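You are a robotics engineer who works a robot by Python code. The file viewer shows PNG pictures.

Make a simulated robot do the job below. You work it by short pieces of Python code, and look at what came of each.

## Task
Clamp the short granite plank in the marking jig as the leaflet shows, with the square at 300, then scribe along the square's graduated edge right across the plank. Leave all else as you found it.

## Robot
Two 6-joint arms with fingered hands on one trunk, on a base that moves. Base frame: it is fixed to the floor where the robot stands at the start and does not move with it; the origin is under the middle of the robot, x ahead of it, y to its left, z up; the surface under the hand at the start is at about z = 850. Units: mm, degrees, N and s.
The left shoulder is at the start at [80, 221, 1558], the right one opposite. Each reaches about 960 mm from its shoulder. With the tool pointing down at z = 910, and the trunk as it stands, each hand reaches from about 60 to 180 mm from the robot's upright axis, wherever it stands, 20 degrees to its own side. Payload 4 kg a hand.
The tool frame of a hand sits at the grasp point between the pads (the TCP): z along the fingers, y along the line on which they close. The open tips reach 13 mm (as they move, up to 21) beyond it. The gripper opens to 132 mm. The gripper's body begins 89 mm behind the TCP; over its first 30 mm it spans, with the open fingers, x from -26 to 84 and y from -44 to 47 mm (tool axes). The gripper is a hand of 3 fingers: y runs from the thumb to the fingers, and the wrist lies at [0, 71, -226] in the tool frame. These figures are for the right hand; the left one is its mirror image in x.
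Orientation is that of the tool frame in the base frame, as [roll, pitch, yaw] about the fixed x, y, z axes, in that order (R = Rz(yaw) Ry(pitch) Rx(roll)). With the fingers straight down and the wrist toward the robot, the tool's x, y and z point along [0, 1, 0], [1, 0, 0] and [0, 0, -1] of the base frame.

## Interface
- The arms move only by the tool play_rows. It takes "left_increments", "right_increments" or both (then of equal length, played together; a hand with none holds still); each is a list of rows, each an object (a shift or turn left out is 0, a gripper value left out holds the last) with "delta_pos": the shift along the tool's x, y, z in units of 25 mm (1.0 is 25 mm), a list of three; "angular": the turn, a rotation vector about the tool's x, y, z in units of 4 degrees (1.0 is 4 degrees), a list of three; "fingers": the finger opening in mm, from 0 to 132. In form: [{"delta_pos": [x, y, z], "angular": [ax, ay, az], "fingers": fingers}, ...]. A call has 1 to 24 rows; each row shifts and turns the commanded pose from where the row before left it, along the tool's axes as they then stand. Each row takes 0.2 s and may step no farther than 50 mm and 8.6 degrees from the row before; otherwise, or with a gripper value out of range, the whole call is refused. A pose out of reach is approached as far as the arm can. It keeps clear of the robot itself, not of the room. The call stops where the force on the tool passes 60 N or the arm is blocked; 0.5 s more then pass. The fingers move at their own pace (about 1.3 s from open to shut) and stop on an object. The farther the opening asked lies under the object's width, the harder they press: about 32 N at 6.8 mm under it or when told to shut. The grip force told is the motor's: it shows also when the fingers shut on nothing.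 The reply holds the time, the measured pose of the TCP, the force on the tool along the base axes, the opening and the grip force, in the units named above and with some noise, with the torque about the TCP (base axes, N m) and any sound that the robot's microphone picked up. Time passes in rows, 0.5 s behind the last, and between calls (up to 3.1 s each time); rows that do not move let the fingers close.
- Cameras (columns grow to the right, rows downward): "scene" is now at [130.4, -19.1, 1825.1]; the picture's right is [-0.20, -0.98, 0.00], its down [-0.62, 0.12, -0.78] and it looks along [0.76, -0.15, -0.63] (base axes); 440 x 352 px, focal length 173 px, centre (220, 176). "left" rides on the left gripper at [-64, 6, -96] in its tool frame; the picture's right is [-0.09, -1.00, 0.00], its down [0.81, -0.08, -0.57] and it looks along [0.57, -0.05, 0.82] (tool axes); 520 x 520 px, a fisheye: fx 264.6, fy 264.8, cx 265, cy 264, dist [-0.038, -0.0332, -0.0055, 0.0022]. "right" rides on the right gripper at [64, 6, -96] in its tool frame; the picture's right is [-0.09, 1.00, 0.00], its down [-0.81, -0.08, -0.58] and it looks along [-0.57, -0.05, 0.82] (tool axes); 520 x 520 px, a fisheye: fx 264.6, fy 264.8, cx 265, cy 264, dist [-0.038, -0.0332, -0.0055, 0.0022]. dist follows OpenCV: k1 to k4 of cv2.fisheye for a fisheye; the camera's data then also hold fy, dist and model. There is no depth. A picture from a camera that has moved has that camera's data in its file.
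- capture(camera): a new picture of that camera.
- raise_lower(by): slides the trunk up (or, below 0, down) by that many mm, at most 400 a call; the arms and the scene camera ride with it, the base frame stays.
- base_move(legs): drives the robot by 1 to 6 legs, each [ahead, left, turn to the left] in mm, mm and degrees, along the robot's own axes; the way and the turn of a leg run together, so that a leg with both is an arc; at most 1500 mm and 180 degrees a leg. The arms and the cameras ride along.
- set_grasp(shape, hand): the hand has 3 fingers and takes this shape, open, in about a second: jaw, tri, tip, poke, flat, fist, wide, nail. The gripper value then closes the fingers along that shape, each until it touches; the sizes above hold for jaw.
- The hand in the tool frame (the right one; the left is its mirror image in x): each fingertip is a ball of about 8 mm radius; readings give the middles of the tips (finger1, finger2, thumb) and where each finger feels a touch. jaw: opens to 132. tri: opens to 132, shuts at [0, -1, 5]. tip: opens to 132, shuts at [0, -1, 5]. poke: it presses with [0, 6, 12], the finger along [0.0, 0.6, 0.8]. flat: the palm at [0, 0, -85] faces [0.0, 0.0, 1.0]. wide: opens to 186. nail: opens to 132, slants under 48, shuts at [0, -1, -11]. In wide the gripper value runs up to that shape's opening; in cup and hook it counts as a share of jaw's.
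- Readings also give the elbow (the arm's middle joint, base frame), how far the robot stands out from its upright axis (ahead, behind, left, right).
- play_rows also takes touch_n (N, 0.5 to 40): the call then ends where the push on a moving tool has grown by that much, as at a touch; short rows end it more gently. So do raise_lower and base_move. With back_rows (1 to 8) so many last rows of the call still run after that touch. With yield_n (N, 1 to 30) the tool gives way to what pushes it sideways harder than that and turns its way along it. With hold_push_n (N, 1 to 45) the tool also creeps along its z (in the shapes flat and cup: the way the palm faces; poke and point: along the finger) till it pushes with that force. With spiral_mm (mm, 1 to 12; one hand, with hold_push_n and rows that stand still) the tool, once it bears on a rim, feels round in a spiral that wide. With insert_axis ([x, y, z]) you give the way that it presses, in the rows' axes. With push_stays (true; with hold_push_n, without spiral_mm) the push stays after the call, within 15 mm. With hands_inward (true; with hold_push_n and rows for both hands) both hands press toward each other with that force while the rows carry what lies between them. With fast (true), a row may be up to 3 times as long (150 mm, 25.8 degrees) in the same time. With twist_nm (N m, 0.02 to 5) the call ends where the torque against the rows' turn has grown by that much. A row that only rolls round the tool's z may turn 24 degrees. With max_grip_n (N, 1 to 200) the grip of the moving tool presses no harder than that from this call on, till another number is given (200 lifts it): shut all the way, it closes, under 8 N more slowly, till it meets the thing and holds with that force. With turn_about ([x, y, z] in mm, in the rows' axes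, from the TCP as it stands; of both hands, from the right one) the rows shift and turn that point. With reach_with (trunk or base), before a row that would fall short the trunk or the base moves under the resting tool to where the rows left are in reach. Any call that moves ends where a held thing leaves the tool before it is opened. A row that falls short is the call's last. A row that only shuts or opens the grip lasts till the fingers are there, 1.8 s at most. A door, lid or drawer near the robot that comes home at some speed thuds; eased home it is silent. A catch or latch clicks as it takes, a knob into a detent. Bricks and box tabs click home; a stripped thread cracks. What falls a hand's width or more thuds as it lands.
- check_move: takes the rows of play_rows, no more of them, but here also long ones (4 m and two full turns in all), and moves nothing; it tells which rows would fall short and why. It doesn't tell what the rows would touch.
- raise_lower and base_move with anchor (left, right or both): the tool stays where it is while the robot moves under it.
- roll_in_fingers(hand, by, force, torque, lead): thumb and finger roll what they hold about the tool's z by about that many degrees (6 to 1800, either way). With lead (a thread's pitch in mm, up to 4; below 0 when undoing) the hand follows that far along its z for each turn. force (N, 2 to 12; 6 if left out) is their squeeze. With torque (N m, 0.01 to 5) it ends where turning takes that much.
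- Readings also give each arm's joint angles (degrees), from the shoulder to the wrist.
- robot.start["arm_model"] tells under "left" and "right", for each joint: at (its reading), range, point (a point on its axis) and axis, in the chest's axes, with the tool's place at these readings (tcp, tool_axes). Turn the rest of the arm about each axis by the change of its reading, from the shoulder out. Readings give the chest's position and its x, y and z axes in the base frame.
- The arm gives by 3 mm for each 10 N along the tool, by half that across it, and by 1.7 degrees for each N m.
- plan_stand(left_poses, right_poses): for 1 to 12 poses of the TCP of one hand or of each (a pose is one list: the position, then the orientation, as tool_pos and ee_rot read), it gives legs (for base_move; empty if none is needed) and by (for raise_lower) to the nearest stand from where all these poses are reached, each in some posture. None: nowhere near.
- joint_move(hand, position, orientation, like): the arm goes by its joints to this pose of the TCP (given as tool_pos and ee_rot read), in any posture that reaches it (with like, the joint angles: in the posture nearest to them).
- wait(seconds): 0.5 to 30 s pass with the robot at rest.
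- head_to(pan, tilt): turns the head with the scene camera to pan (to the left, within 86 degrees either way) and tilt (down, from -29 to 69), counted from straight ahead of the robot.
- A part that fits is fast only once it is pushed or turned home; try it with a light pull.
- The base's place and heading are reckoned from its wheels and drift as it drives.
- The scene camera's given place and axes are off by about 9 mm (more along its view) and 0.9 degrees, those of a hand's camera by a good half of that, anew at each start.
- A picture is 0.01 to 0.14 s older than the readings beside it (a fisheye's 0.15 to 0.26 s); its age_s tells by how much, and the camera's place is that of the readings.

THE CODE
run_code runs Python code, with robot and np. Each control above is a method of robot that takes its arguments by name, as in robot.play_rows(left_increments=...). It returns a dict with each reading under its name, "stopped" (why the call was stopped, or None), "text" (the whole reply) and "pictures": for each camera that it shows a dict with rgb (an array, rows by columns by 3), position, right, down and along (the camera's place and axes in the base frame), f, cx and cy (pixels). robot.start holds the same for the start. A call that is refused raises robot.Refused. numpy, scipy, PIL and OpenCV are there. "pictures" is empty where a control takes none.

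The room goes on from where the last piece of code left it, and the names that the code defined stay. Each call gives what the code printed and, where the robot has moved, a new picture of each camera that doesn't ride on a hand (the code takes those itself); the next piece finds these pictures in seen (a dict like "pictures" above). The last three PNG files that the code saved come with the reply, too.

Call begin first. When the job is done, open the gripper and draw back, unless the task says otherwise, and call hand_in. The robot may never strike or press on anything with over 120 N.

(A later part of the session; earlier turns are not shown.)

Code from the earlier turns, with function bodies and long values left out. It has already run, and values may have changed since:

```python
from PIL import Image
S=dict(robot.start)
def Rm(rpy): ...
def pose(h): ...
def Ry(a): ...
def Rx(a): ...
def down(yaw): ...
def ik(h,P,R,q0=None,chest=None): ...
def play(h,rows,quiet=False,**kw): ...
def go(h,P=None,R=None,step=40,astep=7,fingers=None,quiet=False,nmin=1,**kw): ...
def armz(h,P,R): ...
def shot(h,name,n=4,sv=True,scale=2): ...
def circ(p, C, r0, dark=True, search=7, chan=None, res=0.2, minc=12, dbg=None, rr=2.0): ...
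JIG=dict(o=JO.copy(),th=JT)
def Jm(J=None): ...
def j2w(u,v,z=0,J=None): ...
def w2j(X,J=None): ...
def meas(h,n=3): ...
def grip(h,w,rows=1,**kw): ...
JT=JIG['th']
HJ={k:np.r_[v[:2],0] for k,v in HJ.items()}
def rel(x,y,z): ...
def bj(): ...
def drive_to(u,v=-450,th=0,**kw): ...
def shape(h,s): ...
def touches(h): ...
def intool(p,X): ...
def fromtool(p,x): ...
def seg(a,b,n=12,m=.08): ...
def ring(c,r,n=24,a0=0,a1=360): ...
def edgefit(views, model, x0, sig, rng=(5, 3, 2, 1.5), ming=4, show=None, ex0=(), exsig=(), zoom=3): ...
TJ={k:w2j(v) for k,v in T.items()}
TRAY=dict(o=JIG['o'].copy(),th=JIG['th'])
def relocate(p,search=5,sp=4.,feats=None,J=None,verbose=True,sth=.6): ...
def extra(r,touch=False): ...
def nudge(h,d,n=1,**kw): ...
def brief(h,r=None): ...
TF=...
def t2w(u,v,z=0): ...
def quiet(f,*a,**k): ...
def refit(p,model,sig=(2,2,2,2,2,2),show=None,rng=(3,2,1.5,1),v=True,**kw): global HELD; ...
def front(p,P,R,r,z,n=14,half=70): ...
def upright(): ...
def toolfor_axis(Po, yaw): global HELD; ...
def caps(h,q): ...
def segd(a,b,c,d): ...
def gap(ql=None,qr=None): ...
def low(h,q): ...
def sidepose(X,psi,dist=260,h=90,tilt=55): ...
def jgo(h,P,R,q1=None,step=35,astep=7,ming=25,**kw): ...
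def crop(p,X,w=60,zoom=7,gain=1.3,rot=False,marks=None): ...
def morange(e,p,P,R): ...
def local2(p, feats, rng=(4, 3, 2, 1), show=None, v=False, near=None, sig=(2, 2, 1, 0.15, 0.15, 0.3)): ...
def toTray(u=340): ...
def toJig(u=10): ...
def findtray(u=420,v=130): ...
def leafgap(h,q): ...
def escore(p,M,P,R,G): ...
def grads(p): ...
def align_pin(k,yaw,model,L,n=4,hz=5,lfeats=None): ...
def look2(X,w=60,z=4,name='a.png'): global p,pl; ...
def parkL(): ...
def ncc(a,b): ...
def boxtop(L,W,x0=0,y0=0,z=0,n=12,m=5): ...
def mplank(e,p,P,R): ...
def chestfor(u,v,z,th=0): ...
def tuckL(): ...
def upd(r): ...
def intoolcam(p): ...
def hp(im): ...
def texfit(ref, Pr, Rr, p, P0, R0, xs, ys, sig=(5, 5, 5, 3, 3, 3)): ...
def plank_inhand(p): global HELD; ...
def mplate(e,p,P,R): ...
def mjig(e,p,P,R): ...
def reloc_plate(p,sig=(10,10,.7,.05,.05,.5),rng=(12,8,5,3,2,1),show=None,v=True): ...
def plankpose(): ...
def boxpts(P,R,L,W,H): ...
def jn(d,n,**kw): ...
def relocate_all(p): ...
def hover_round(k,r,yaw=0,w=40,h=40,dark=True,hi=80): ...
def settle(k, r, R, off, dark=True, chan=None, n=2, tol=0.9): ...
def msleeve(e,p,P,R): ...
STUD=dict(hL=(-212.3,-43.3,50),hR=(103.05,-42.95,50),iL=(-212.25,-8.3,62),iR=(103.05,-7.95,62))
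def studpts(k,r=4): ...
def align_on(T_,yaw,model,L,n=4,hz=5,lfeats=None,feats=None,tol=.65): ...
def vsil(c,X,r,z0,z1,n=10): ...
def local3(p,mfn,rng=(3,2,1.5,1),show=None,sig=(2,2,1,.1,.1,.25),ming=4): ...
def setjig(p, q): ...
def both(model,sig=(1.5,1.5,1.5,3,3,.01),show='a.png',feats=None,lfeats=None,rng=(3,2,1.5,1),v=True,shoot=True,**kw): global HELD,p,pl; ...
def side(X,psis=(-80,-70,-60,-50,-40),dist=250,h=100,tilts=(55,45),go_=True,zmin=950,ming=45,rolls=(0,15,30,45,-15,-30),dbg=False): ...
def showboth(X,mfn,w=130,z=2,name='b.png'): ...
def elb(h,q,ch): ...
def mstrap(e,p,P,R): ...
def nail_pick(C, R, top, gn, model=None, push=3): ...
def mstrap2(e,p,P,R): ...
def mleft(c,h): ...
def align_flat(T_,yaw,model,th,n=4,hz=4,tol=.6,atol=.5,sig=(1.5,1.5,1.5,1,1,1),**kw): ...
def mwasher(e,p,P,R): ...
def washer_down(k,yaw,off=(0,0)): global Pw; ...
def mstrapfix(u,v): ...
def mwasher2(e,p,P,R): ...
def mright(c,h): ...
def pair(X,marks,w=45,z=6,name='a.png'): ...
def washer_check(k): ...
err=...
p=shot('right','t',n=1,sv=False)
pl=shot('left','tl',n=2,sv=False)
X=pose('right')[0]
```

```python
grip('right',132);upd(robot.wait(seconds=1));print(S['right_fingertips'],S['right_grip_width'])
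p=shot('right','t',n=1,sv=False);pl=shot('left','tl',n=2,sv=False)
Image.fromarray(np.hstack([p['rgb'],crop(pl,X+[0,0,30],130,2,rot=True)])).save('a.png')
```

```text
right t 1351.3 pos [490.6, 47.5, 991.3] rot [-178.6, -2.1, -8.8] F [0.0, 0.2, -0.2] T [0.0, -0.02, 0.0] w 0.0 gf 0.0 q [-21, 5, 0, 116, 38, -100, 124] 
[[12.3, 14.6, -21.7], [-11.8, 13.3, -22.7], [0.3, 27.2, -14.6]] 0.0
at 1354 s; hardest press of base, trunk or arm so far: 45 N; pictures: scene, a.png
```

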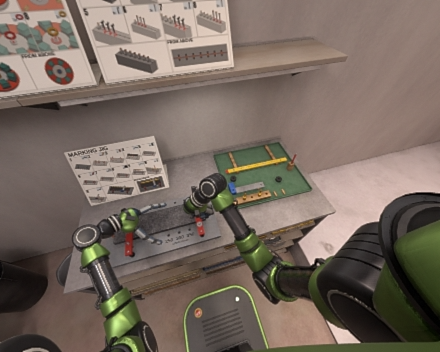

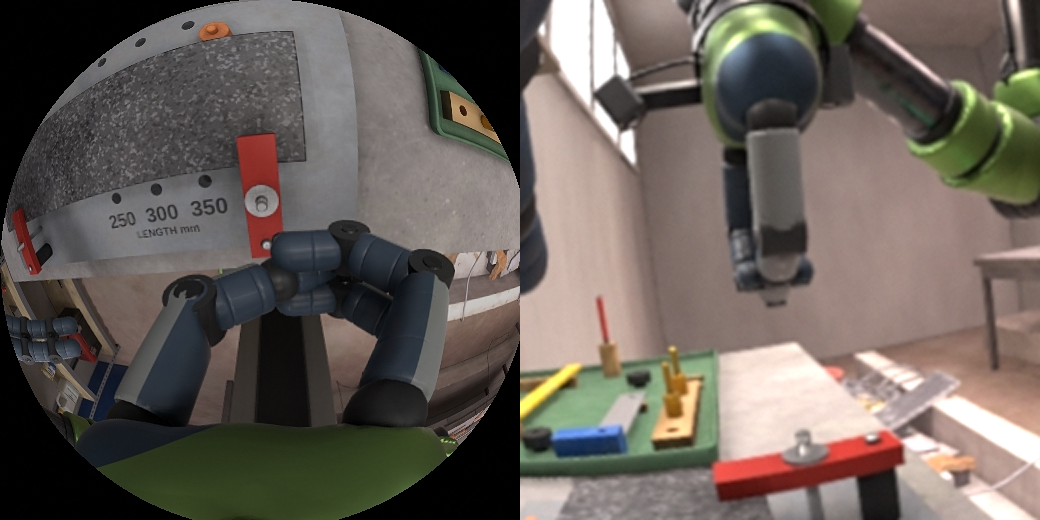

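```python
shape('right','jaw');grip('right',132,quiet=True);upd(robot.wait(seconds=1));print(S['right_fingertips'],S['right_grip_width'])
shape('right','poke');upd(robot.wait(seconds=1.5));print(S['right_fingertips'],S['right_grip_width'])
p=shot('right','t',n=1,sv=False);pl=shot('left','tl',n=2,sv=False)
Image.fromarray(np.hstack([p['rgb'],crop(pl,X+[0,0,30],130,2,rot=True)])).save('a.png')
```

```text
[[12.1, 73.8, 6.9], [-11.2, 74.0, 4.9], [-0.5, -75.5, 4.3]] 132.0
[[12.0, 13.9, -22.1], [-12.2, 14.0, -22.0], [0.0, 25.9, -14.9]] 0.0
at 1361 s; hardest press of base, trunk or arm so far: 45 N; pictures: scene, a.png
```

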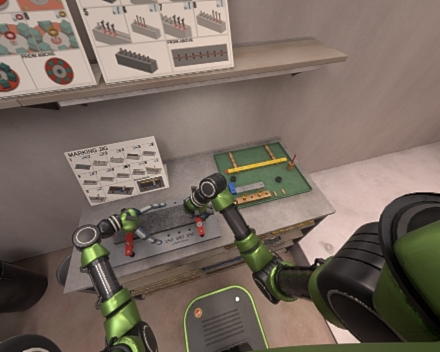

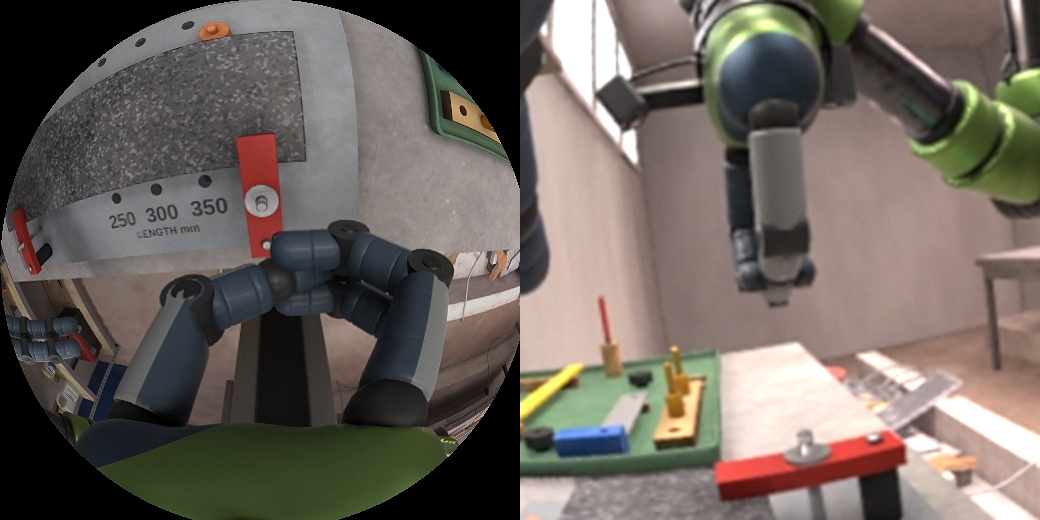

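```python
shape('right','jaw');grip('right',132,quiet=True,max_grip_n=200)
shape('right','poke');upd(robot.wait(seconds=1.5));print(S['right_fingertips'],S['right_grip_width'])
shape('right','jaw');grip('right',110,quiet=True);upd(robot.wait(seconds=1));print(S['right_fingertips'])
for ub,yaw in ((200,-75),(120,-85),(60,-90)):
    for tilt in (-18,18):
        R=down(JT+yaw)@Rx(tilt);P=t2w(410,337,-5)-R@np.array([0,-63,4]);ch=chestfor(ub,-420,1350);q,e=ik('right',P,R,[5,45,0,50,20,-60,150],ch)
        print(ub,yaw,tilt,np.round(q),round(e,1),'finger',np.round(w2j(P+R@np.array([0,63,5]),TRAY)))
```

```text
[[12.3, 14.1, -22.0], [-12.2, 13.7, -22.3], [0.0, 26.2, -14.9]] 0.0
[[12.5, 63.7, 4.8], [-11.0, 63.9, 6.5], [0.2, -63.9, 3.7]]
200 -75 -18 [  0.  42.   0.  59.   6. -80. 164.] 0.0 finger [441. 221.  33.]
200 -75 18 [  5.  17.   0.  87.  23. -49. 154.] 0.0 finger [441. 222. -45.]
120 -85 -18 [  7.  42.   0.  58.   5. -80. 168.] 0.0 finger [421. 217.  33.]
120 -85 18 [ 10.  17.   0.  87.  18. -48. 159.] 0.0 finger [421. 218. -45.]
60 -90 -18 [ 12.  44.   0.  55.   5. -78. 168.] 0.0 finger [410. 217.  33.]
60 -90 18 [ 15.  18.   0.  85.  18. -47. 159.] 0.0 finger [410. 217. -45.]
at 1369 s; hardest press of base, trunk or arm so far: 45 N; pictures: scene
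```

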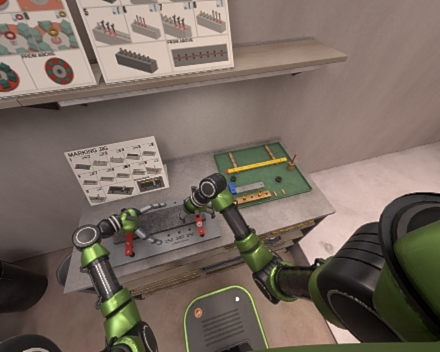

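```python
nudge('left',[0,40,50],3,quiet=True);tuckL()
toTray(185);drive_to(185,-410)
jgo('right',t2w(430,230,150),down(JT-40)@Ry(15),quiet=True)
r=upd(robot.raise_lower(by=1290-S['chest position'][2],anchor='right'));extra(r)
p=shot('right','t',n=2,sv=False);relocate(p,12,10,TF,TRAY,verbose=False);relocate(p,3,3,TF,TRAY)
R=down(JT-76)@Rx(-12);TH_=np.array([0,-63.7,4.]);Pw=t2w(*TJ['washer2'])
print(armz('right',Pw+[0,0,10]-R@TH_,R)[::5],armz('right',t2w(482,385,-4)-R@TH_,R)[::5])
jgo('right',Pw+[0,0,90]-R@TH_,R,quiet=True);go('right',Pw+Jm()@[3,0,38]-R@TH_,R,step=10)
p=shot('right','t',n=2);relocate(p,5,4,TF,TRAY)
Pw,_,e=edgefit([p],mwasher,(t2w(*TJ['washer2']),np.eye(3)),[3,3,.7,.01,.01,.01],rng=(4,3,2,1));print(Jm().T@(fromtool(p,TH_)-Pw))
```

```text
> left hand out of reach, approached as far as the arm can: row 3 (row 3: joint 6 at its end (1 is at the shoulder); short by 7.0 mm and 0.0 degrees)
[ 23.   4.   0. 137.  49. -78.  72.] 3.827493084430521e-13
base [41.2 30.5 -8.2] stop None
base [82.4 24.7 -8.4] stop None
reloc ['knob1', 'knob2', 'ruleL', 'sqS', 'sqB', 'washer2'] [-0.   -0.01 -0.01 -0.  ] rms 0.19 {'o': array([510.48, 143.78, 874.  ]), 'th': np.float64(-8.337933240689365)}
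(np.float64(3.8990290708662033e-13), array([  2.94,  37.4 ,   0.  ,  76.54,   7.96, -87.09, 164.4 ])) (np.float64(3.154450721359538e-13), array([  9.15,  47.32,   0.  ,  58.25,  10.89, -79.79, 157.22]))
right t 1389.5 pos [722.9, -320.3, 917.3] rot [168.1, 0.3, -84.4] F [0.2, -0.2, 0.2] T [0.0, 0.0, -0.02] w 110.9 gf 0.2 q [4, 38, 0, 81, 8, -92, 165] 
reloc ['knob1', 'ruleL', 'sqS', 'sqB', 'washer2'] [-0.8  -0.86 -0.05 -0.19] rms 0.24 {'o': array([511.19, 143.61, 873.96]), 'th': np.float64(-8.524406566111256)}
fit n 56 inl 54 x [ 0.05  0.7  -1.34 -0.   -0.   -0.  ] sd [0.12 0.2  0.47 0.01 0.01 0.01]
[ 2.78  0.41 41.36]
at 1390 s; hardest press of base, trunk or arm so far: 45 N; pictures: scene, t.png
```

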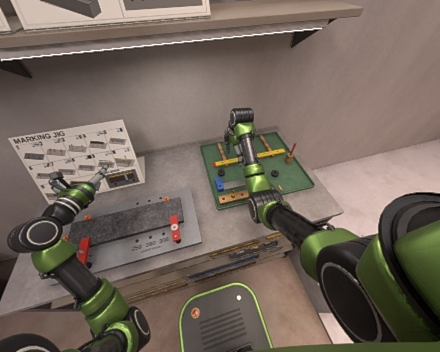

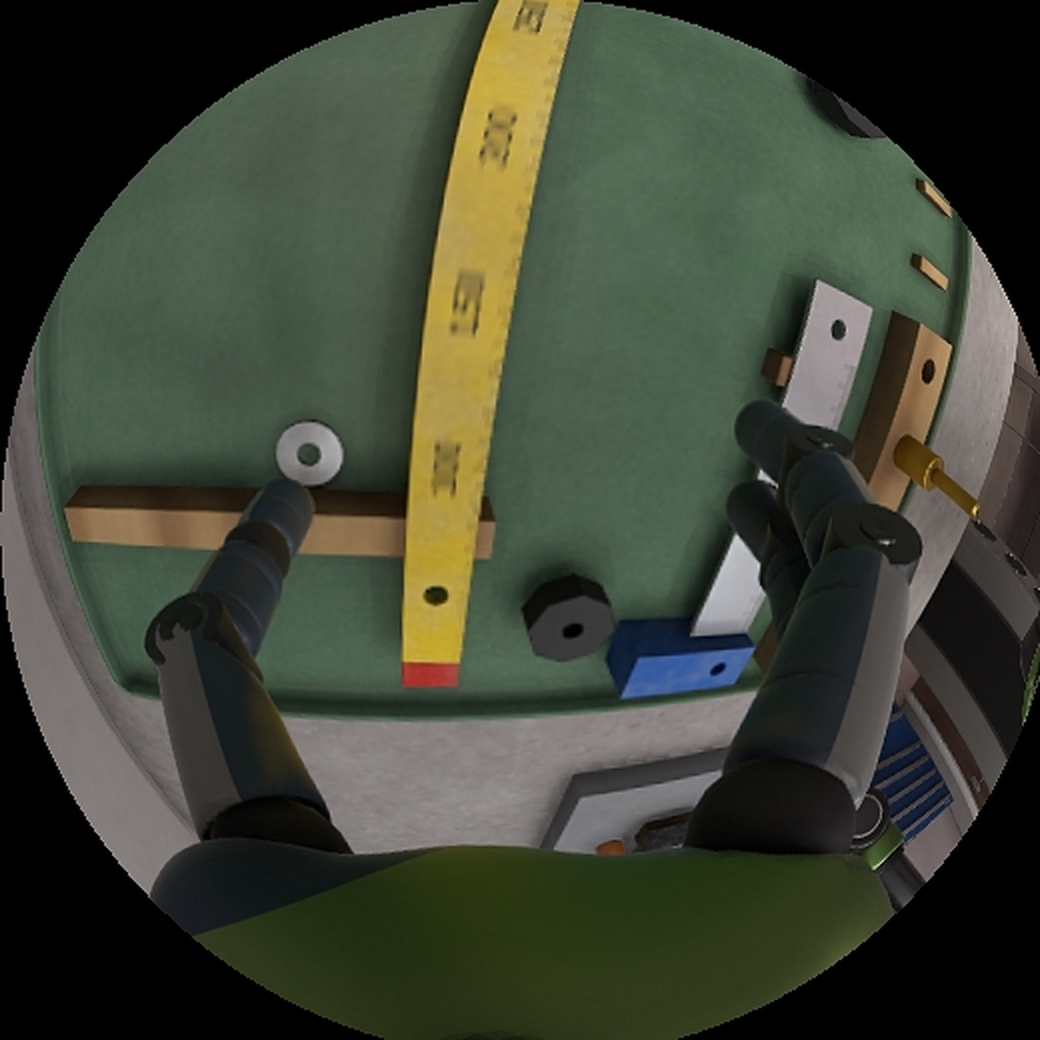

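```python
nudge('right',Jm()@np.array([-1,-2.5,-22]),6,touch_n=2.5,quiet=True);assert not S['stopped']
nudge('right',[0,0,-14],14,touch_n=3);touches('right')
play('right',[{}]*3,hold_push_n=3,quiet=True)
p0=shot('right','t0',n=1,sv=False)
nudge('right',Jm()@np.array([20,8,0]),8,hold_push_n=3);touches('right')
p=shot('right','t',n=1,sv=False)
Image.fromarray(np.hstack([crop(q,fromtool(q,TH_),70,4) for q in (p0,p)])).save('a.png')
```

```text
right t 1395.3 pos [722.7, -318.7, 885.4] rot [168.6, 0.2, -84.4] F [0.0, 0.8, 0.7] T [-0.04, -0.03, -0.01] w 110.9 gf 0.2 q [4, 36, 0, 79, 8, -88, 164] STOP
   > stopped in row 13 (right hand): the force on the tool changed by as much as was asked; the commanded pose now lies on the row's line, as far along as the tool got
right_touch [None, None, [1.4, -71.2, 12.3]]
right t 1399.2 pos [725.2, -338.9, 884.0] rot [168.5, 0.2, -84.2] F [-0.4, 0.0, 0.5] T [0.02, -0.1, 0.02] w 109.4 gf 0.1 q [5, 37, 0, 77, 9, -87, 162] 
right_touch [None, None, [-2.8, -72.0, 10.9]]
at 1400 s; hardest press of base, trunk or arm so far: 45 N; pictures: scene, a.png
```

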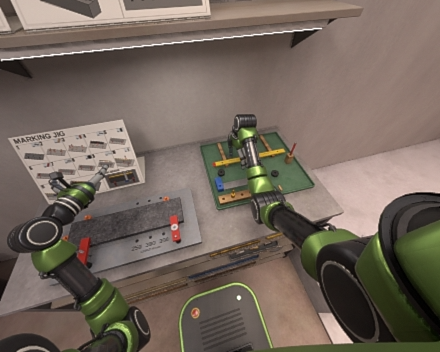

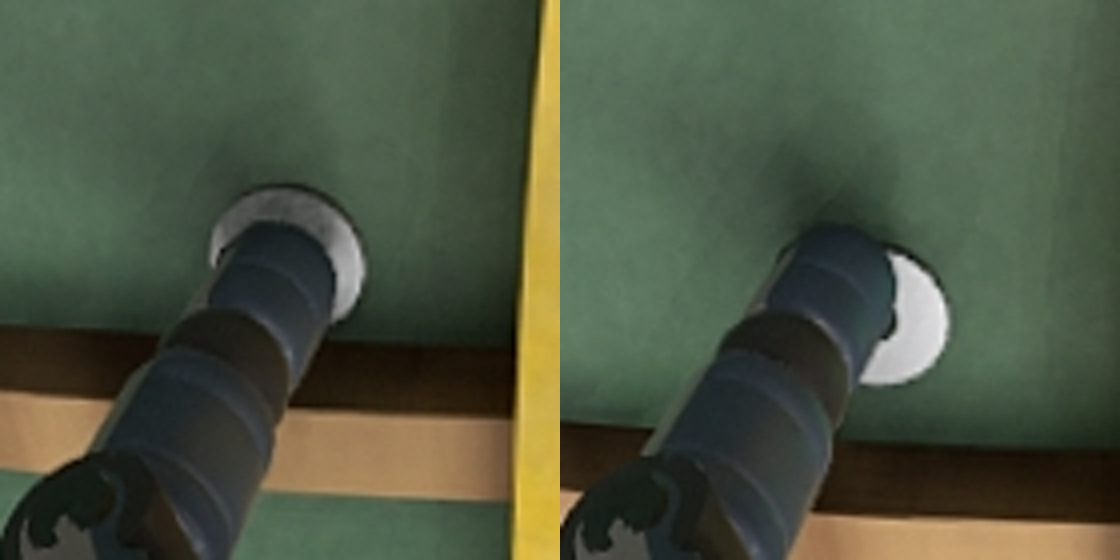

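```python
def findwasher(guess,search=14):
    p=shot('right','t',n=2,sv=False)
    f=circ(p,guess,12,False,search=search,minc=8)
    Pw,_,_=quiet(edgefit,[p],mwasher,(f[0],np.eye(3)),[3,3,.7,.01,.01,.01],rng=(3,2,1));print('washer at',w2j(Pw,TRAY),f[1:]);return Pw,p
NAIL=np.array([0,-70.5,12.])
nudge('right',[0,0,12],3,quiet=True);nudge('right',Jm()@np.array([-12,0,28]),4,quiet=True)
Pw,p=findwasher(t2w(421,338,-13.7))
def drag(Pw,d,push=5):
    P,R=pose('right');go('right',Pw+[0,0,7]-R@NAIL,R,step=6,touch_n=3,quiet=True);assert not S['stopped']
    nudge('right',[0,0,-12],12,touch_n=push,quiet=True)
    nudge('right',[0,0,-1.2],2,quiet=True);meas('right',2);brief('right');touches('right')
    nudge('right',Jm()@np.array(d),max(6,int(np.linalg.norm(d)/2.5)),quiet=True);meas('right',2);brief('right');touches('right')
    q=shot('right','t0',n=1,sv=False);Image.fromarray(crop(q,fromtool(q,TH_),70,3)).save('a.png')
drag(Pw,[22,12,0])
```

```text
washer at [420.44 340.95 -15.24] (np.float64(11.917672025484542), np.float64(0.14812183442938145), np.float64(1.0))
   > stopped in row 12 (right hand): the force on the tool changed by as much as was asked; the commanded pose now lies on the row's line, as far along as the tool got
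right t 1409.5 pos [718.6, -327.4, 884.1] rot [168.6, -0.1, -84.4] F [-0.6, -0.2, 3.3] T [0.08, -0.22, 0.02] w 112.7 gf 0.1 q [4, 36, 0, 79, 9, -88, 163] 
right_touch [None, None, [-4.0, -71.2, 13.0]]
right t 1413.2 pos [727.1, -350.1, 883.8] rot [168.8, 0.0, -84.2] F [-0.4, 0.4, 3.5] T [0.08, -0.24, 0.04] w 110.6 gf 0.2 q [6, 38, 0, 75, 10, -86, 161] 
right_touch [None, None, [-4.4, -70.7, 11.6]]
at 1414 s; hardest press of base, trunk or arm so far: 45 N; pictures: scene, a.png
```

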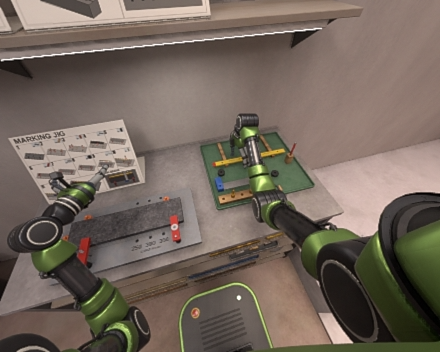

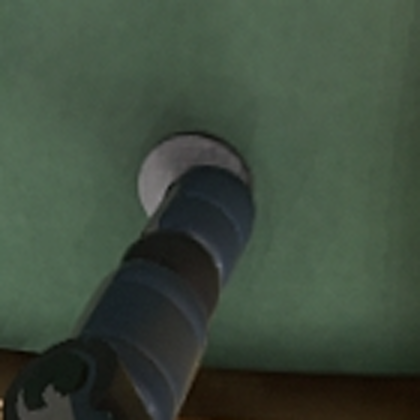

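```python
nudge('right',Jm()@np.array([24,30,0]),16,quiet=True);meas('right',1);brief('right')
nudge('right',[0,0,15],4,quiet=True);nudge('right',[0,0,40],3,quiet=True)
R=down(JT-66);go('right',t2w(466,383,35),R,step=12,astep=4,quiet=True)
shape('right','nail');grip('right',35,quiet=True)
Pw,p=findwasher(t2w(466,383,-13.7))
TF['washer2']=(np.r_[w2j(Pw,TRAY)[:2],-13.7],4.2,True)
def washer_down2(R):
    global Pw
    go('right',Pw+[0,0,8],R,step=5,touch_n=3,quiet=True);assert not S['stopped']
    for i in range(3):
        p=shot('right','t',n=2,sv=False)
        Pw,_,_=quiet(edgefit,[p],mwasher,(Pw,np.eye(3)),[3,3,2,.01,.01,.01],rng=(5,3,2,1));e=intool(p,Pw);print(e)
        if np.linalg.norm(e[:2])<.8: break
        nudge('right',R@np.array([e[0],e[1],0]),quiet=True)
    r=nudge('right',[0,0,-(e[2]+4)-3],16,touch_n=3);touches('right');assert 'out of reach' not in r['text']
    p=shot('right','t',n=2);Pw,_,_=quiet(edgefit,[p],mwasher,(Pw,np.eye(3)),[3,3,2,.01,.01,.01],rng=(5,3,2,1));print(intool(p,Pw))
washer_down2(R)
```

```text
right t 1417.9 pos [755.0, -379.0, 884.6] rot [168.6, 0.0, -84.3] F [-1.4, 0.5, 4.1] T [0.07, -0.21, 0.05] w 109.8 gf 0.1 q [8, 44, 0, 65, 11, -82, 159] 
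washer at [466.02 383.02 -15.23] (np.float64(11.912881301117528), np.float64(0.12096707376441052), np.float64(1.0))
[-2.19  0.74  9.12]
[-0.37  0.53  9.05]
right t 1435.4 pos [824.5, -373.1, 853.3] rot [-179.8, -0.1, -74.1] F [-1.3, 0.0, 2.1] T [0.01, -0.05, -0.03] w 34.4 gf 0.1 q [8, 48, 0, 50, 23, -64, 144] STOP
   > stopped in row 16 (right hand): the force on the tool changed by as much as was asked; the commanded pose now lies on the row's line, as far along as the tool got
right_touch [None, None, [0.8, -26.4, -0.7]]
[ 0.88  0.21 -4.72]
at 1436 s; hardest press of base, trunk or arm so far: 45 N; pictures: scene, t.png
```

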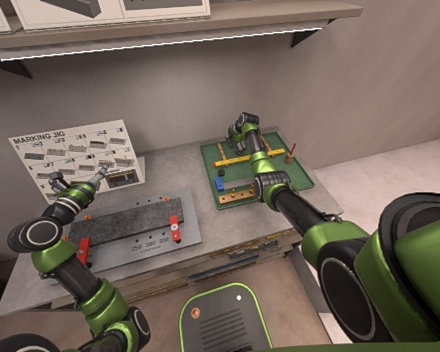

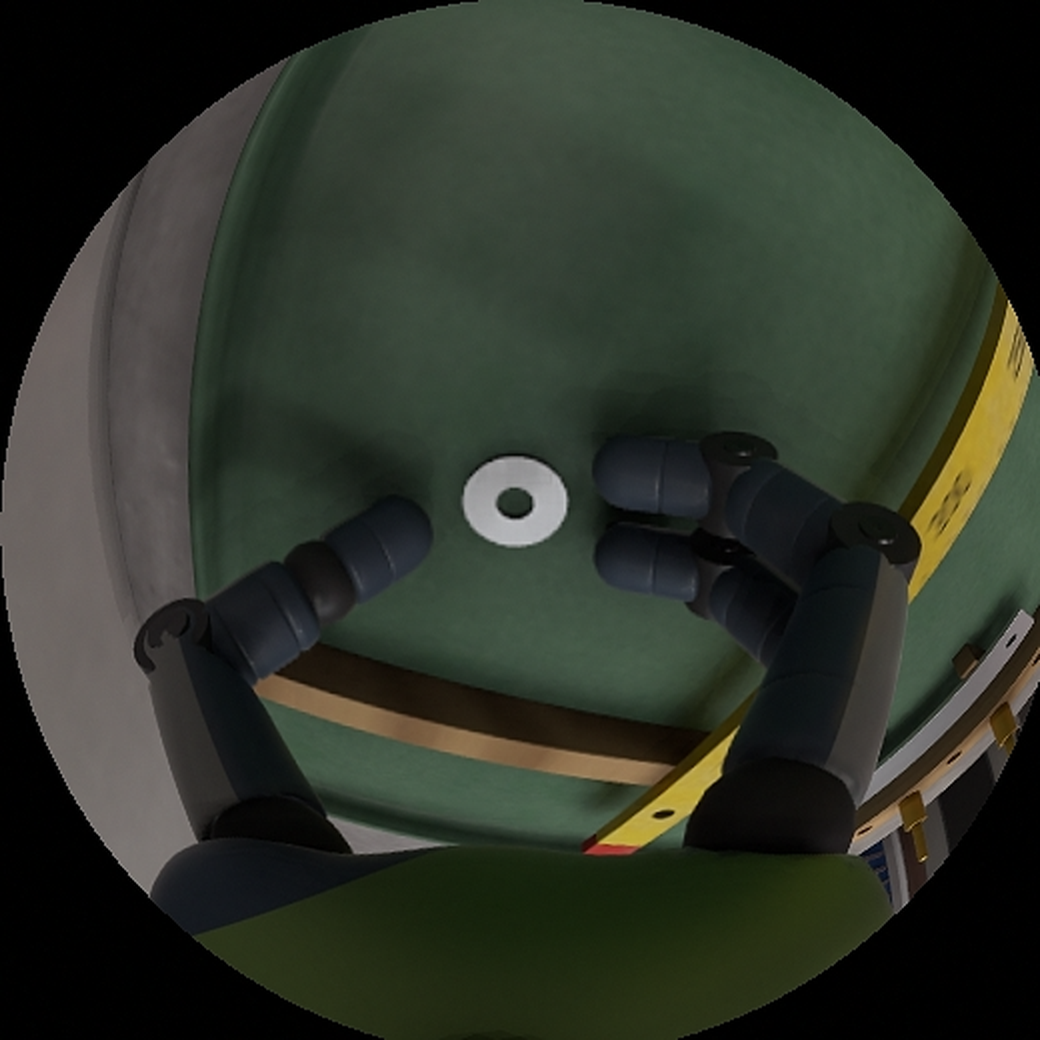

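```python
import inspect
play('right',[{}]*5,hold_push_n=3)
play('right',[{'fingers':0.}]*8,hold_push_n=3,max_grip_n=5);touches('right')
nudge('right',[0,0,32],4)
TF.pop('washer2')
HELD=(np.array([0,-.8,-4.8]),Rx(180))
p=shot('right','t',n=3)
refit(p,mwasher2,sig=(1.5,1.5,.5,1.5,1.5,.01),show='a.png');brief('right');touches('right')
```

```text
right t 1437.7 pos [821.3, -372.0, 854.2] rot [-179.7, 0.0, -74.1] F [-1.1, -0.9, 2.9] T [0.03, -0.03, 0.0] w 35.0 gf 0.0 q [9, 48, 0, 50, 23, -64, 144] 
right t 1440.7 pos [821.7, -372.8, 853.4] rot [-179.8, 0.0, -74.1] F [-0.8, -1.0, 4.2] T [-0.03, 0.0, -0.05] w 11.8 gf 4.7 q [9, 48, 0, 50, 23, -64, 144] 
right_touch [[7.0, 8.4, -3.2], [-6.9, 8.5, -2.6], [0.9, -11.7, -3.5]]
right t 1442.1 pos [820.0, -373.4, 886.3] rot [-180.0, 0.0, -74.1] F [-0.1, 0.4, -0.6] T [-0.03, 0.0, -0.01] w 11.6 gf 4.8 q [9, 49, 0, 54, 22, -69, 146] 
held [ 0.53 -1.35 -4.79] [-1.63  1.   -0.01] fit n 47 inl 45 
right t 1443.6 pos [820.0, -373.2, 886.1] rot [180.0, 0.0, -74.1] F [0.7, 0.2, 0.3] T [-0.01, -0.02, -0.01] w 11.6 gf 4.5 q [9, 49, 0, 54, 22, -69, 146] 
right_touch [[7.0, 8.6, -3.8], [-6.8, 6.7, -3.3], [1.8, -12.3, -2.9]]
at 1444 s; hardest press of base, trunk or arm so far: 45 N; pictures: scene, t.png, a.png
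```

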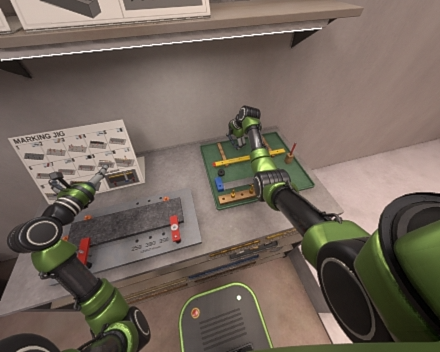

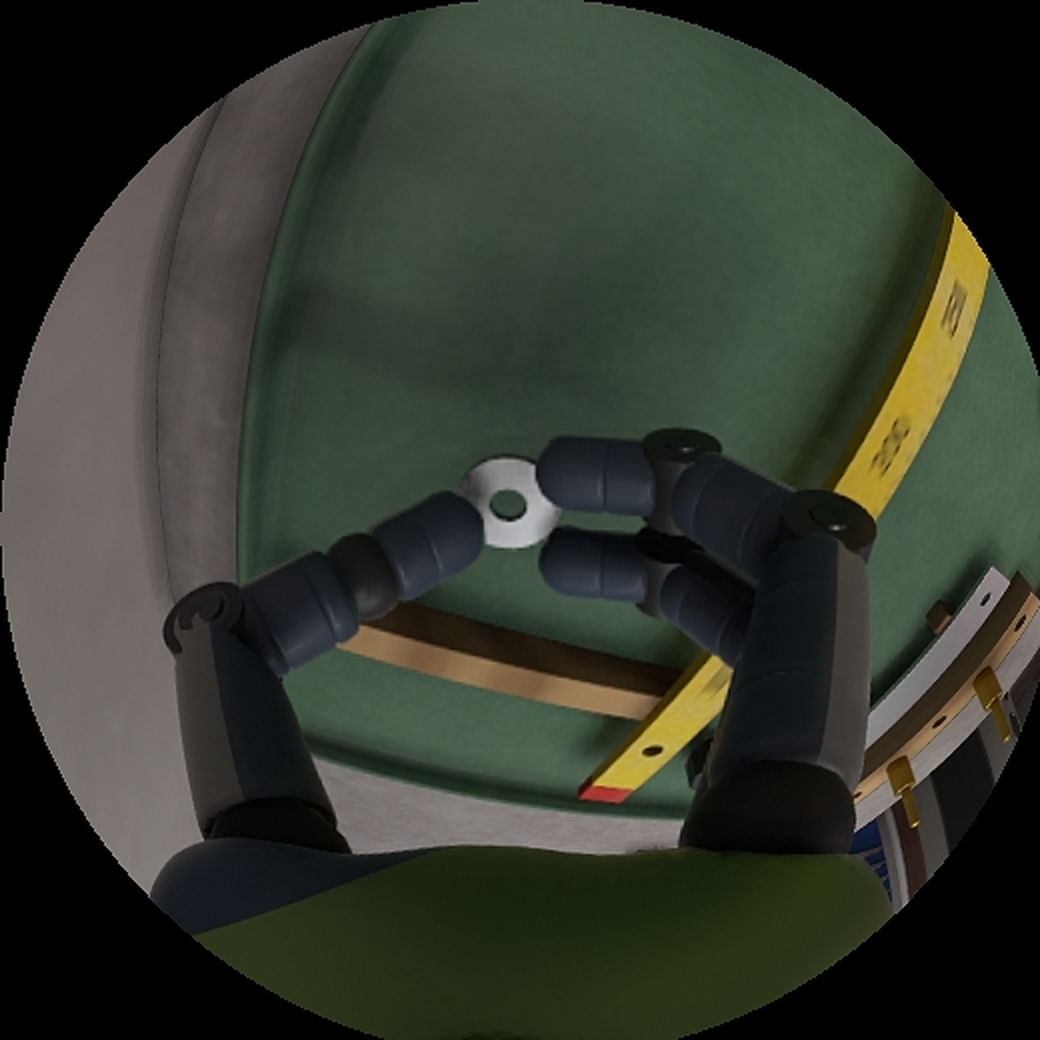

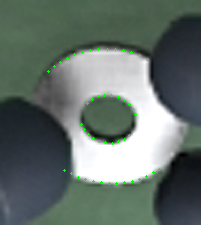

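```python
print(S['chest position'],bj())
nudge('right',[0,0,40],4,quiet=True)
r=upd(robot.raise_lower(by=float(1440-S['chest position'][2])));extra(r);brief('right');brief('left');print(S['chest position'])
jgo('right',rel(530,-180,1030),down(JT)@Ry(20),step=20,astep=4)
p=shot('right','t',n=2,sv=False);refit(p,mwasher2,sig=(1.5,1.5,.5,1.5,1.5,.01),show='a.png');touches('right')
```

```text
[86.2, 26.6, 1292.9] (array([ 185.96, -408.37]), np.float64(0.17205825094086968))
right t 1447.3 pos [821.2, -372.3, 1072.2] rot [-180.0, 0.0, -74.1] F [0.3, 0.8, -0.3] T [-0.01, 0.01, 0.04] w 11.5 gf 4.4 q [9, 50, 0, 59, 21, -74, 148] 
left t 1447.3 pos [713.6, 271.3, 1235.0] rot [-179.7, 72.2, -173.1] F [0.2, 0.3, 0.1] T [-0.02, 0.04, 0.0] w 131.6 gf 0.0 q [24, 3, 0, 137, 50, -78, 71] 
[87.7, 26.3, 1438.9]
right t 1451.6 pos [578.1, -229.7, 1031.9] rot [-179.7, -19.8, -8.3] F [-0.1, -0.3, -1.0] T [-0.03, 0.0, 0.01] w 11.7 gf 3.7 q [5, 6, 0, 121, 44, -106, 98] 
held [ 0.32 -1.08 -4.44] [-0.96 -0.97  0.03] fit n 35 inl 33 
right_touch [[7.5, 9.4, -3.1], [-7.2, 8.0, -2.5], [2.0, -12.9, -2.1]]
at 1453 s; hardest press of base, trunk or arm so far: 45 N; pictures: scene, a.png
```

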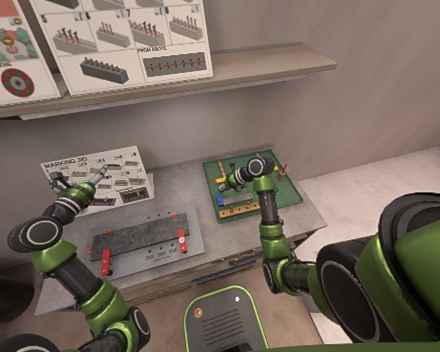

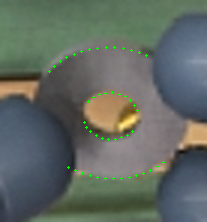

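```python
drive_to(185,-445);parkL();drive_to(-90,-445)
print(bj())
P,R=toolfor_axis(j2w(-190,-8,130),0);R=R@Ry(8);print(armz('right',P,R))
jgo('right',P,R,step=20,astep=4)
p=shot('right','t',n=2);reloc_plate(p,show='a.png');print(JIG);refit(p,mwasher2,sig=(1.5,1.5,.5,1.5,1.5,.01))
```

```text
base [46.8 36.  -8.4] stop None
park low 1064 leaf 261
base [ 86.7 307.6  -8.7] stop None
(array([ -94.42, -446.29]), np.float64(-0.12794174905912925))
(np.float64(3.5810430014768647e-12), array([ 217.,  126., 1075.]), array([ 318.,  177., 1100.]), array([ 495.,  266., 1221.]), array([ 509.,  311., 1169.]), array([-35.11,   8.73,   0.  , 112.83,  29.04, -90.16, 131.15]))
right t 1463.1 pos [532.9, 333.1, 996.7] rot [-178.8, -7.1, -9.0] F [-0.6, 0.1, 0.3] T [0.04, -0.02, 0.01] w 11.7 gf 3.8 q [-36, 8, 0, 114, 28, -90, 132] 
fit n 103 inl 93 x [ 2.64 -1.28  0.17 -0.25 -0.03 -0.02] sd [0.11 0.1  0.16 0.07 0.05 0.03]
{'o': array([512.27, 145.29, 873.17]), 'th': np.float64(-8.589704804446212)}
held [ 0.53 -0.95 -4.48] [-2.24 -1.5   0.03] fit n 37 inl 35
at 1464 s; hardest press of base, trunk or arm so far: 45 N; pictures: scene, t.png, a.png
```

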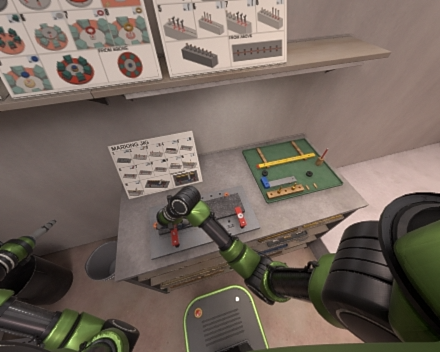

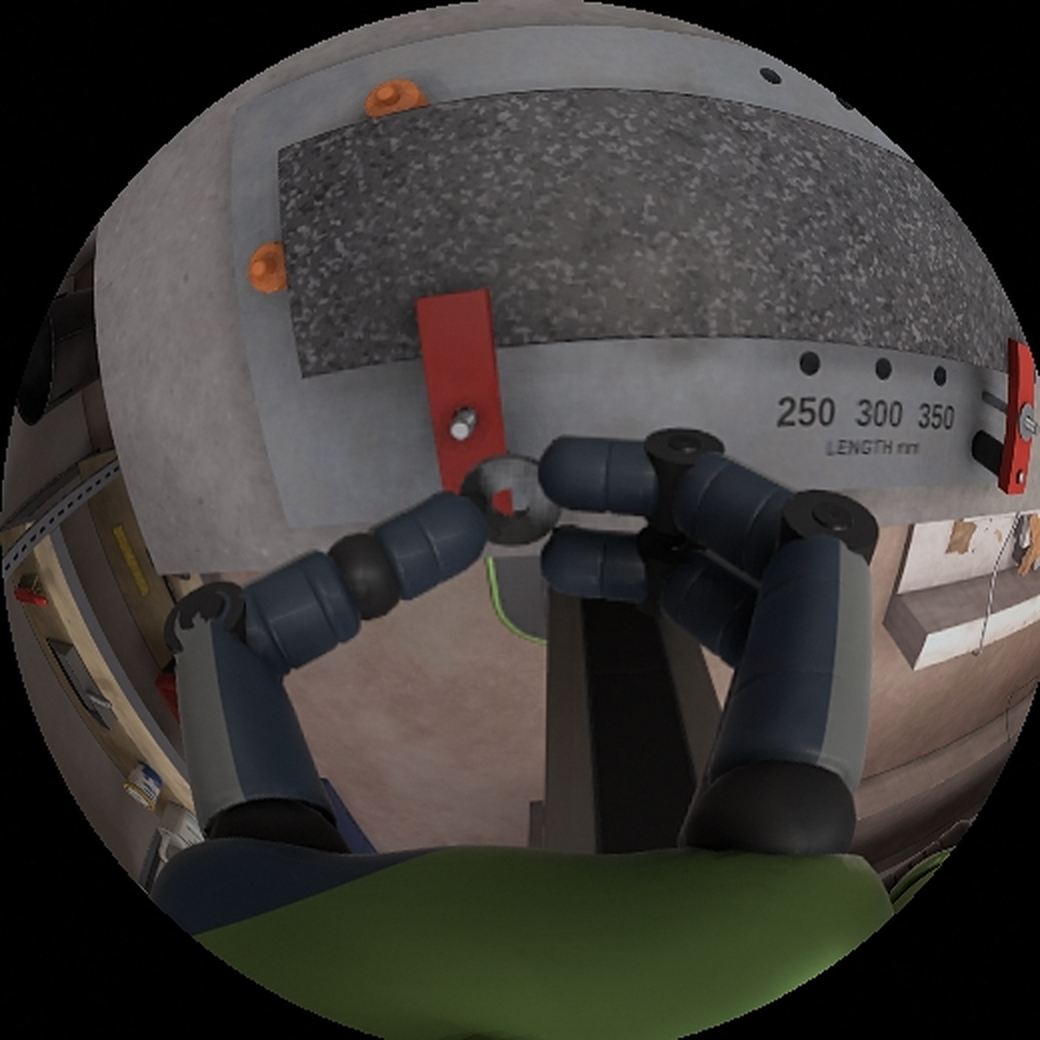

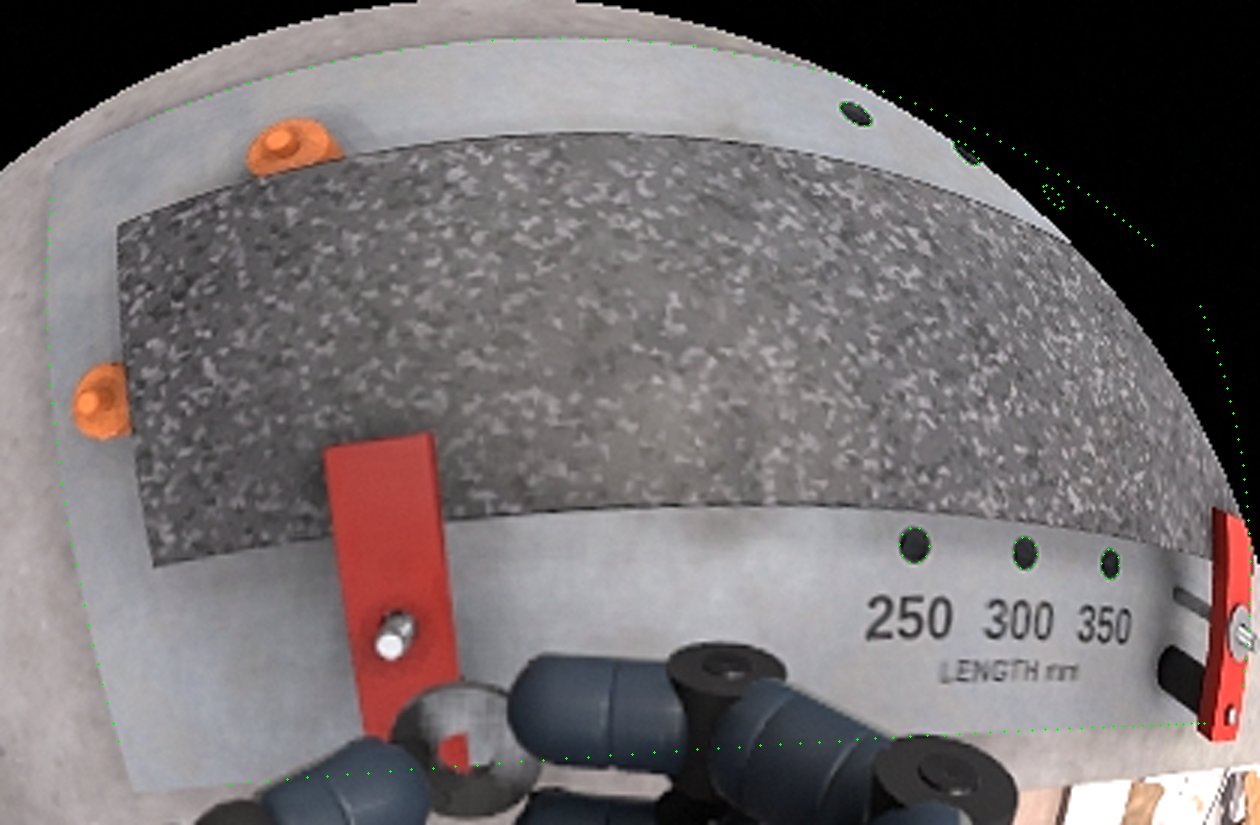

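```python
HELD=(HELD[0],Rx(180)@Rm([-1.5,-.5,0]))
go('right',*toolfor_axis(j2w(*STUD['iL'][:2],74),0),step=10,astep=3)
def mleft(c,h):
    o=[seg((-331.9,-69.5,0),(-60,-69.5,0),40,.02),seg((-331.9,-69.5,0),(-331.9,185,0),40,.02),ring(HJ['F250'],6.15,12)]
    if h=='left': o+=[vsil(c,STUD['iL'],4,3,25,14),vsil(c,STUD['hL'],11,3,25,10)]
    return np.vstack(o)
MF=mleft
side(j2w(-212,-8,62),psis=(-95,-105,-85,-115),h=80,dist=265,zmin=950)
err=washer_check('iL');showboth((-212,-8,40),mleft)
```

```text
right t 1465.8 pos [535.2, 355.6, 943.6] rot [-178.9, 0.4, -8.6] F [0.1, 0.1, -0.6] T [0.01, 0.0, 0.0] w 11.7 gf 3.2 q [-36, 11, 0, 101, 32, -86, 131] 
  side -95 55 15 [ 42.  -5.   0. 112.  72. -93. 163.] gap 82 low 971 leaf 260
err [-0.76 -0.12 12.74] [ 0.44 -0.95 -4.33] [-2.12 -0.46  0.01]
at 1473 s; hardest press of base, trunk or arm so far: 45 N; pictures: scene, a.png, b.png
```

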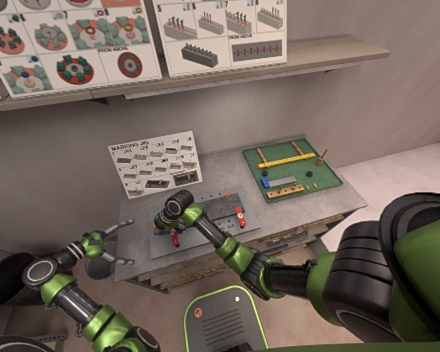

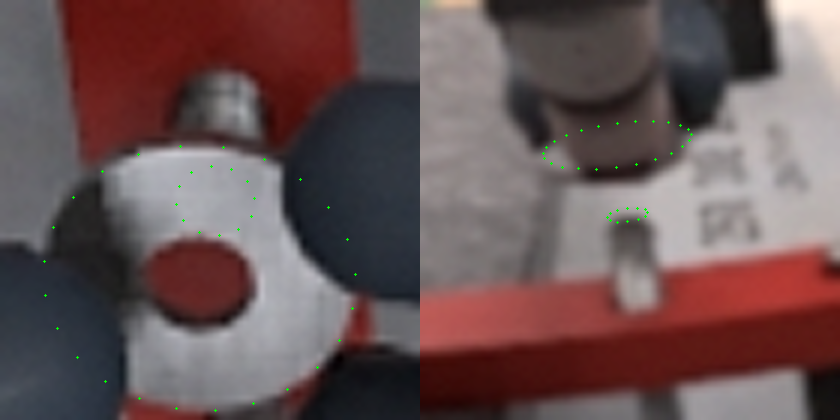

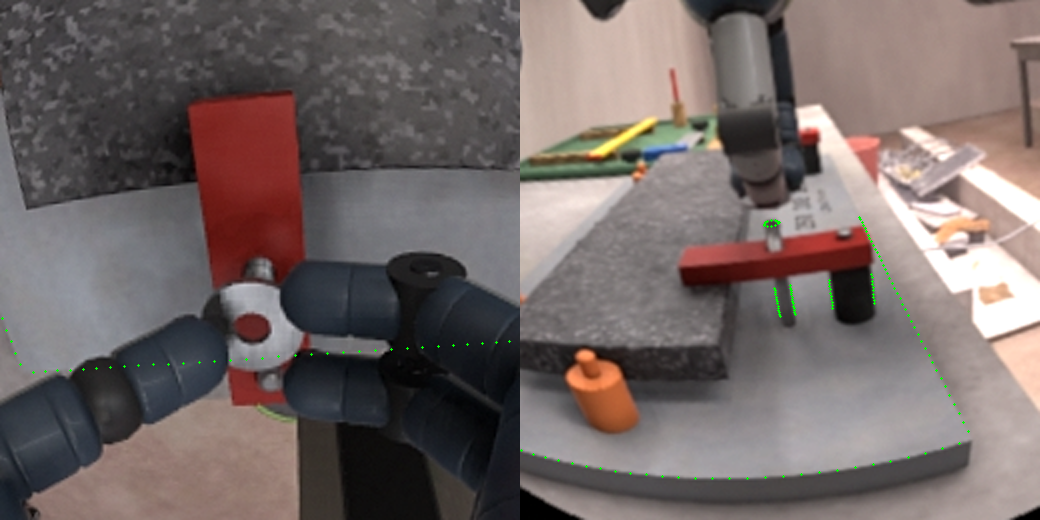

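```python
def wstep(k):
    err=washer_check(k)
    return err
jn([-err[0],-err[1],-(err[2]-5)],4,touch_n=2)
for i in range(8):
    err=washer_check('iL')
    if err[2]<-1.5: break
    if np.linalg.norm(err[:2])>.7 and err[2]>1.5: r=jn([-err[0],-err[1],0],1)
    else:
        r=jn([0,0,-2],2,touch_n=2)
        if r['stopped']: err=washer_check('iL');break
```

```text
moved [np.float64(0.7631748066741295), np.float64(0.12323629015910065), np.float64(-7.735354446143816)]  at [-211.73   -8.27   62.89] F [ 0.09 -0.29  0.45] T [-0.    0.01  0.01]
err [1.03 0.74 6.6 ] [ 1.07 -0.53 -5.25] [-1.04 -1.16  0.03]
moved [np.float64(-1.0267144094958383), np.float64(-0.7364741536310948), 0]  at [-211.08   -9.47   63.35] F [ 0.4   0.36 -0.25] T [-0.02  0.01  0.  ]
err [-0.09  0.08  6.5 ] [ 1.09 -0.89 -5.47] [-1.18 -4.14  0.09]
moved [0, 0, -2]  at [-212.2    -9.78   60.82] F [ 0.17  0.18 -0.2 ] T [-0.02  0.    0.01]
err [-0.28  0.09  5.73] [ 1.62 -0.8  -6.4 ] [-1.17 -5.05  0.11]
moved [0, 0, -2]  at [-212.97   -9.61   59.05] F [ 0.48 -0.18 -1.  ] T [ 0.  0. -0.]
err [-0.54 -0.52  3.72] [ 1.67 -0.79 -6.51] [-0.91 -5.12  0.11]
moved [np.float64(0.5393995359736152), np.float64(0.5212794868739579), 0]  at [-210.28   -8.66   59.23] F [-0.28 -0.15  0.4 ] T [ 0.01 -0.01 -0.01]
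err [-0.59  1.26  3.46] [ 1.82 -0.33 -6.72] [-1.08 -4.11  0.09]
moved [np.float64(0.5860266756301655), np.float64(-1.259941321325285), 0]  at [-211.06  -10.96   60.86] F [-0.82  0.68  1.05] T [-0.03  0.02 -0.01]
err [ 1.71 -0.03  3.97] [ 1.65 -0.49 -6.56] [-1.28 -3.64  0.08]
moved [np.float64(-1.7073293936107916), np.float64(0.025424565034706248), 0]  at [-212.59  -10.48   57.24] F [0.5  0.38 0.65] T [0.   0.01 0.  ]
err [-0.08 -0.74  2.26] [ 1.01 -0.4  -5.55] [-0.96 -5.03  0.11]
moved [np.float64(0.07910347152957797), np.float64(0.7398133210166087), 0]  at [-212.41  -10.25   58.91] F [1.86 1.39 1.15] T [-0.01  0.01 -0.01]
err [-0.4  -0.63  2.12] [ 0.98 -0.29 -5.58] [-0.01 -5.63  0.11]
moved [np.float64(0.3990200695859869), np.float64(0.6335111941594587), 0]  at [-212.35   -9.69   58.44] F [ 0.54  0.08 -0.6 ] T [-0.   -0.01  0.01]
at 1509 s; hardest press of base, trunk or arm so far: 45 N; pictures: scene, a.png
```

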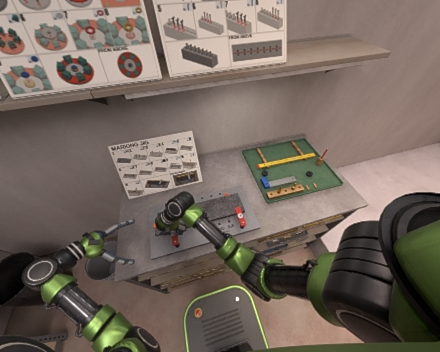

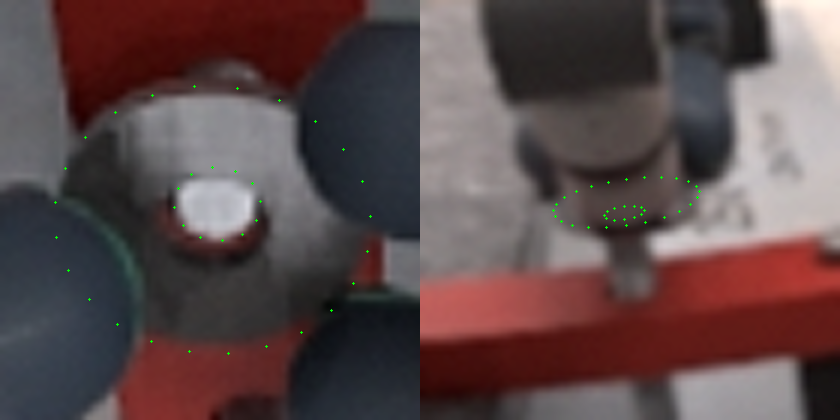

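```python
err=washer_check('iL');touches('right')
r=jn([0,0,-2.5],2,touch_n=2)
err=washer_check('iL');touches('right')
```

```text
err [-0.87  0.12  1.96] [ 0.96 -0.97 -5.07] [-1.73 -2.15  0.06]
right_touch [[7.5, 7.5, -2.1], [-8.7, 5.7, -2.7], [2.2, -12.9, -1.6]]
moved [0, 0, -2.5]  at [-211.48   -9.58   57.98] F [0.1  0.67 0.5 ] T [-0.01 -0.   -0.01]
err [ 0.08 -0.64  0.29] [ 0.93 -0.68 -5.1 ] [-1.26 -4.92  0.13]
right_touch [[7.2, 8.6, -3.7], [-8.8, 6.5, -2.4], [1.9, -12.0, -1.6]]
at 1515 s; hardest press of base, trunk or arm so far: 45 N; pictures: scene, a.png
```

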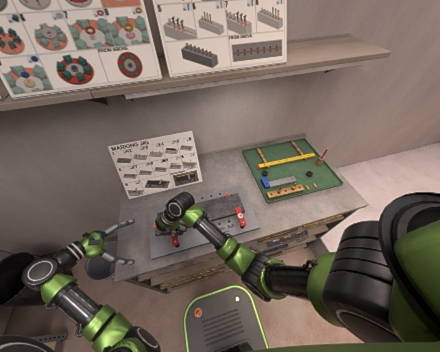

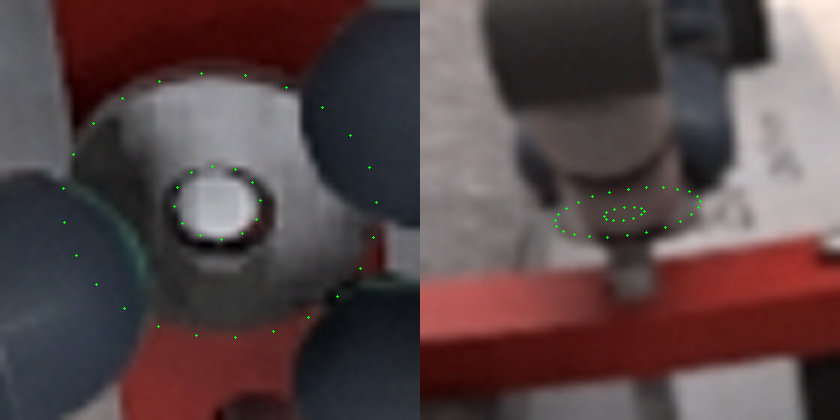

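```python
r=jn([0,0,-3],3,touch_n=2)
if not r['stopped']: r=jn([0,0,-4],3,touch_n=2)
err=washer_check('iL');touches('right')
```

```text
moved [0, 0, -3]  at [-210.47   -9.87   53.99] F [0.88 1.2  0.7 ] T [-0.01 -0.02 -0.  ]
moved [0, 0, -4]  at [-211.25   -8.78   50.59] F [ 0.97 -0.05 -0.65] T [-0.03  0.02  0.  ]
err [-1.02  0.19 -7.41] [ 0.76 -0.9  -4.75] [-2.6  -3.74  0.09]
right_touch [[7.1, 8.5, -3.2], [-8.9, 6.7, -3.1], [2.1, -12.5, -2.1]]
at 1522 s; hardest press of base, trunk or arm so far: 45 N; pictures: scene, a.png
```

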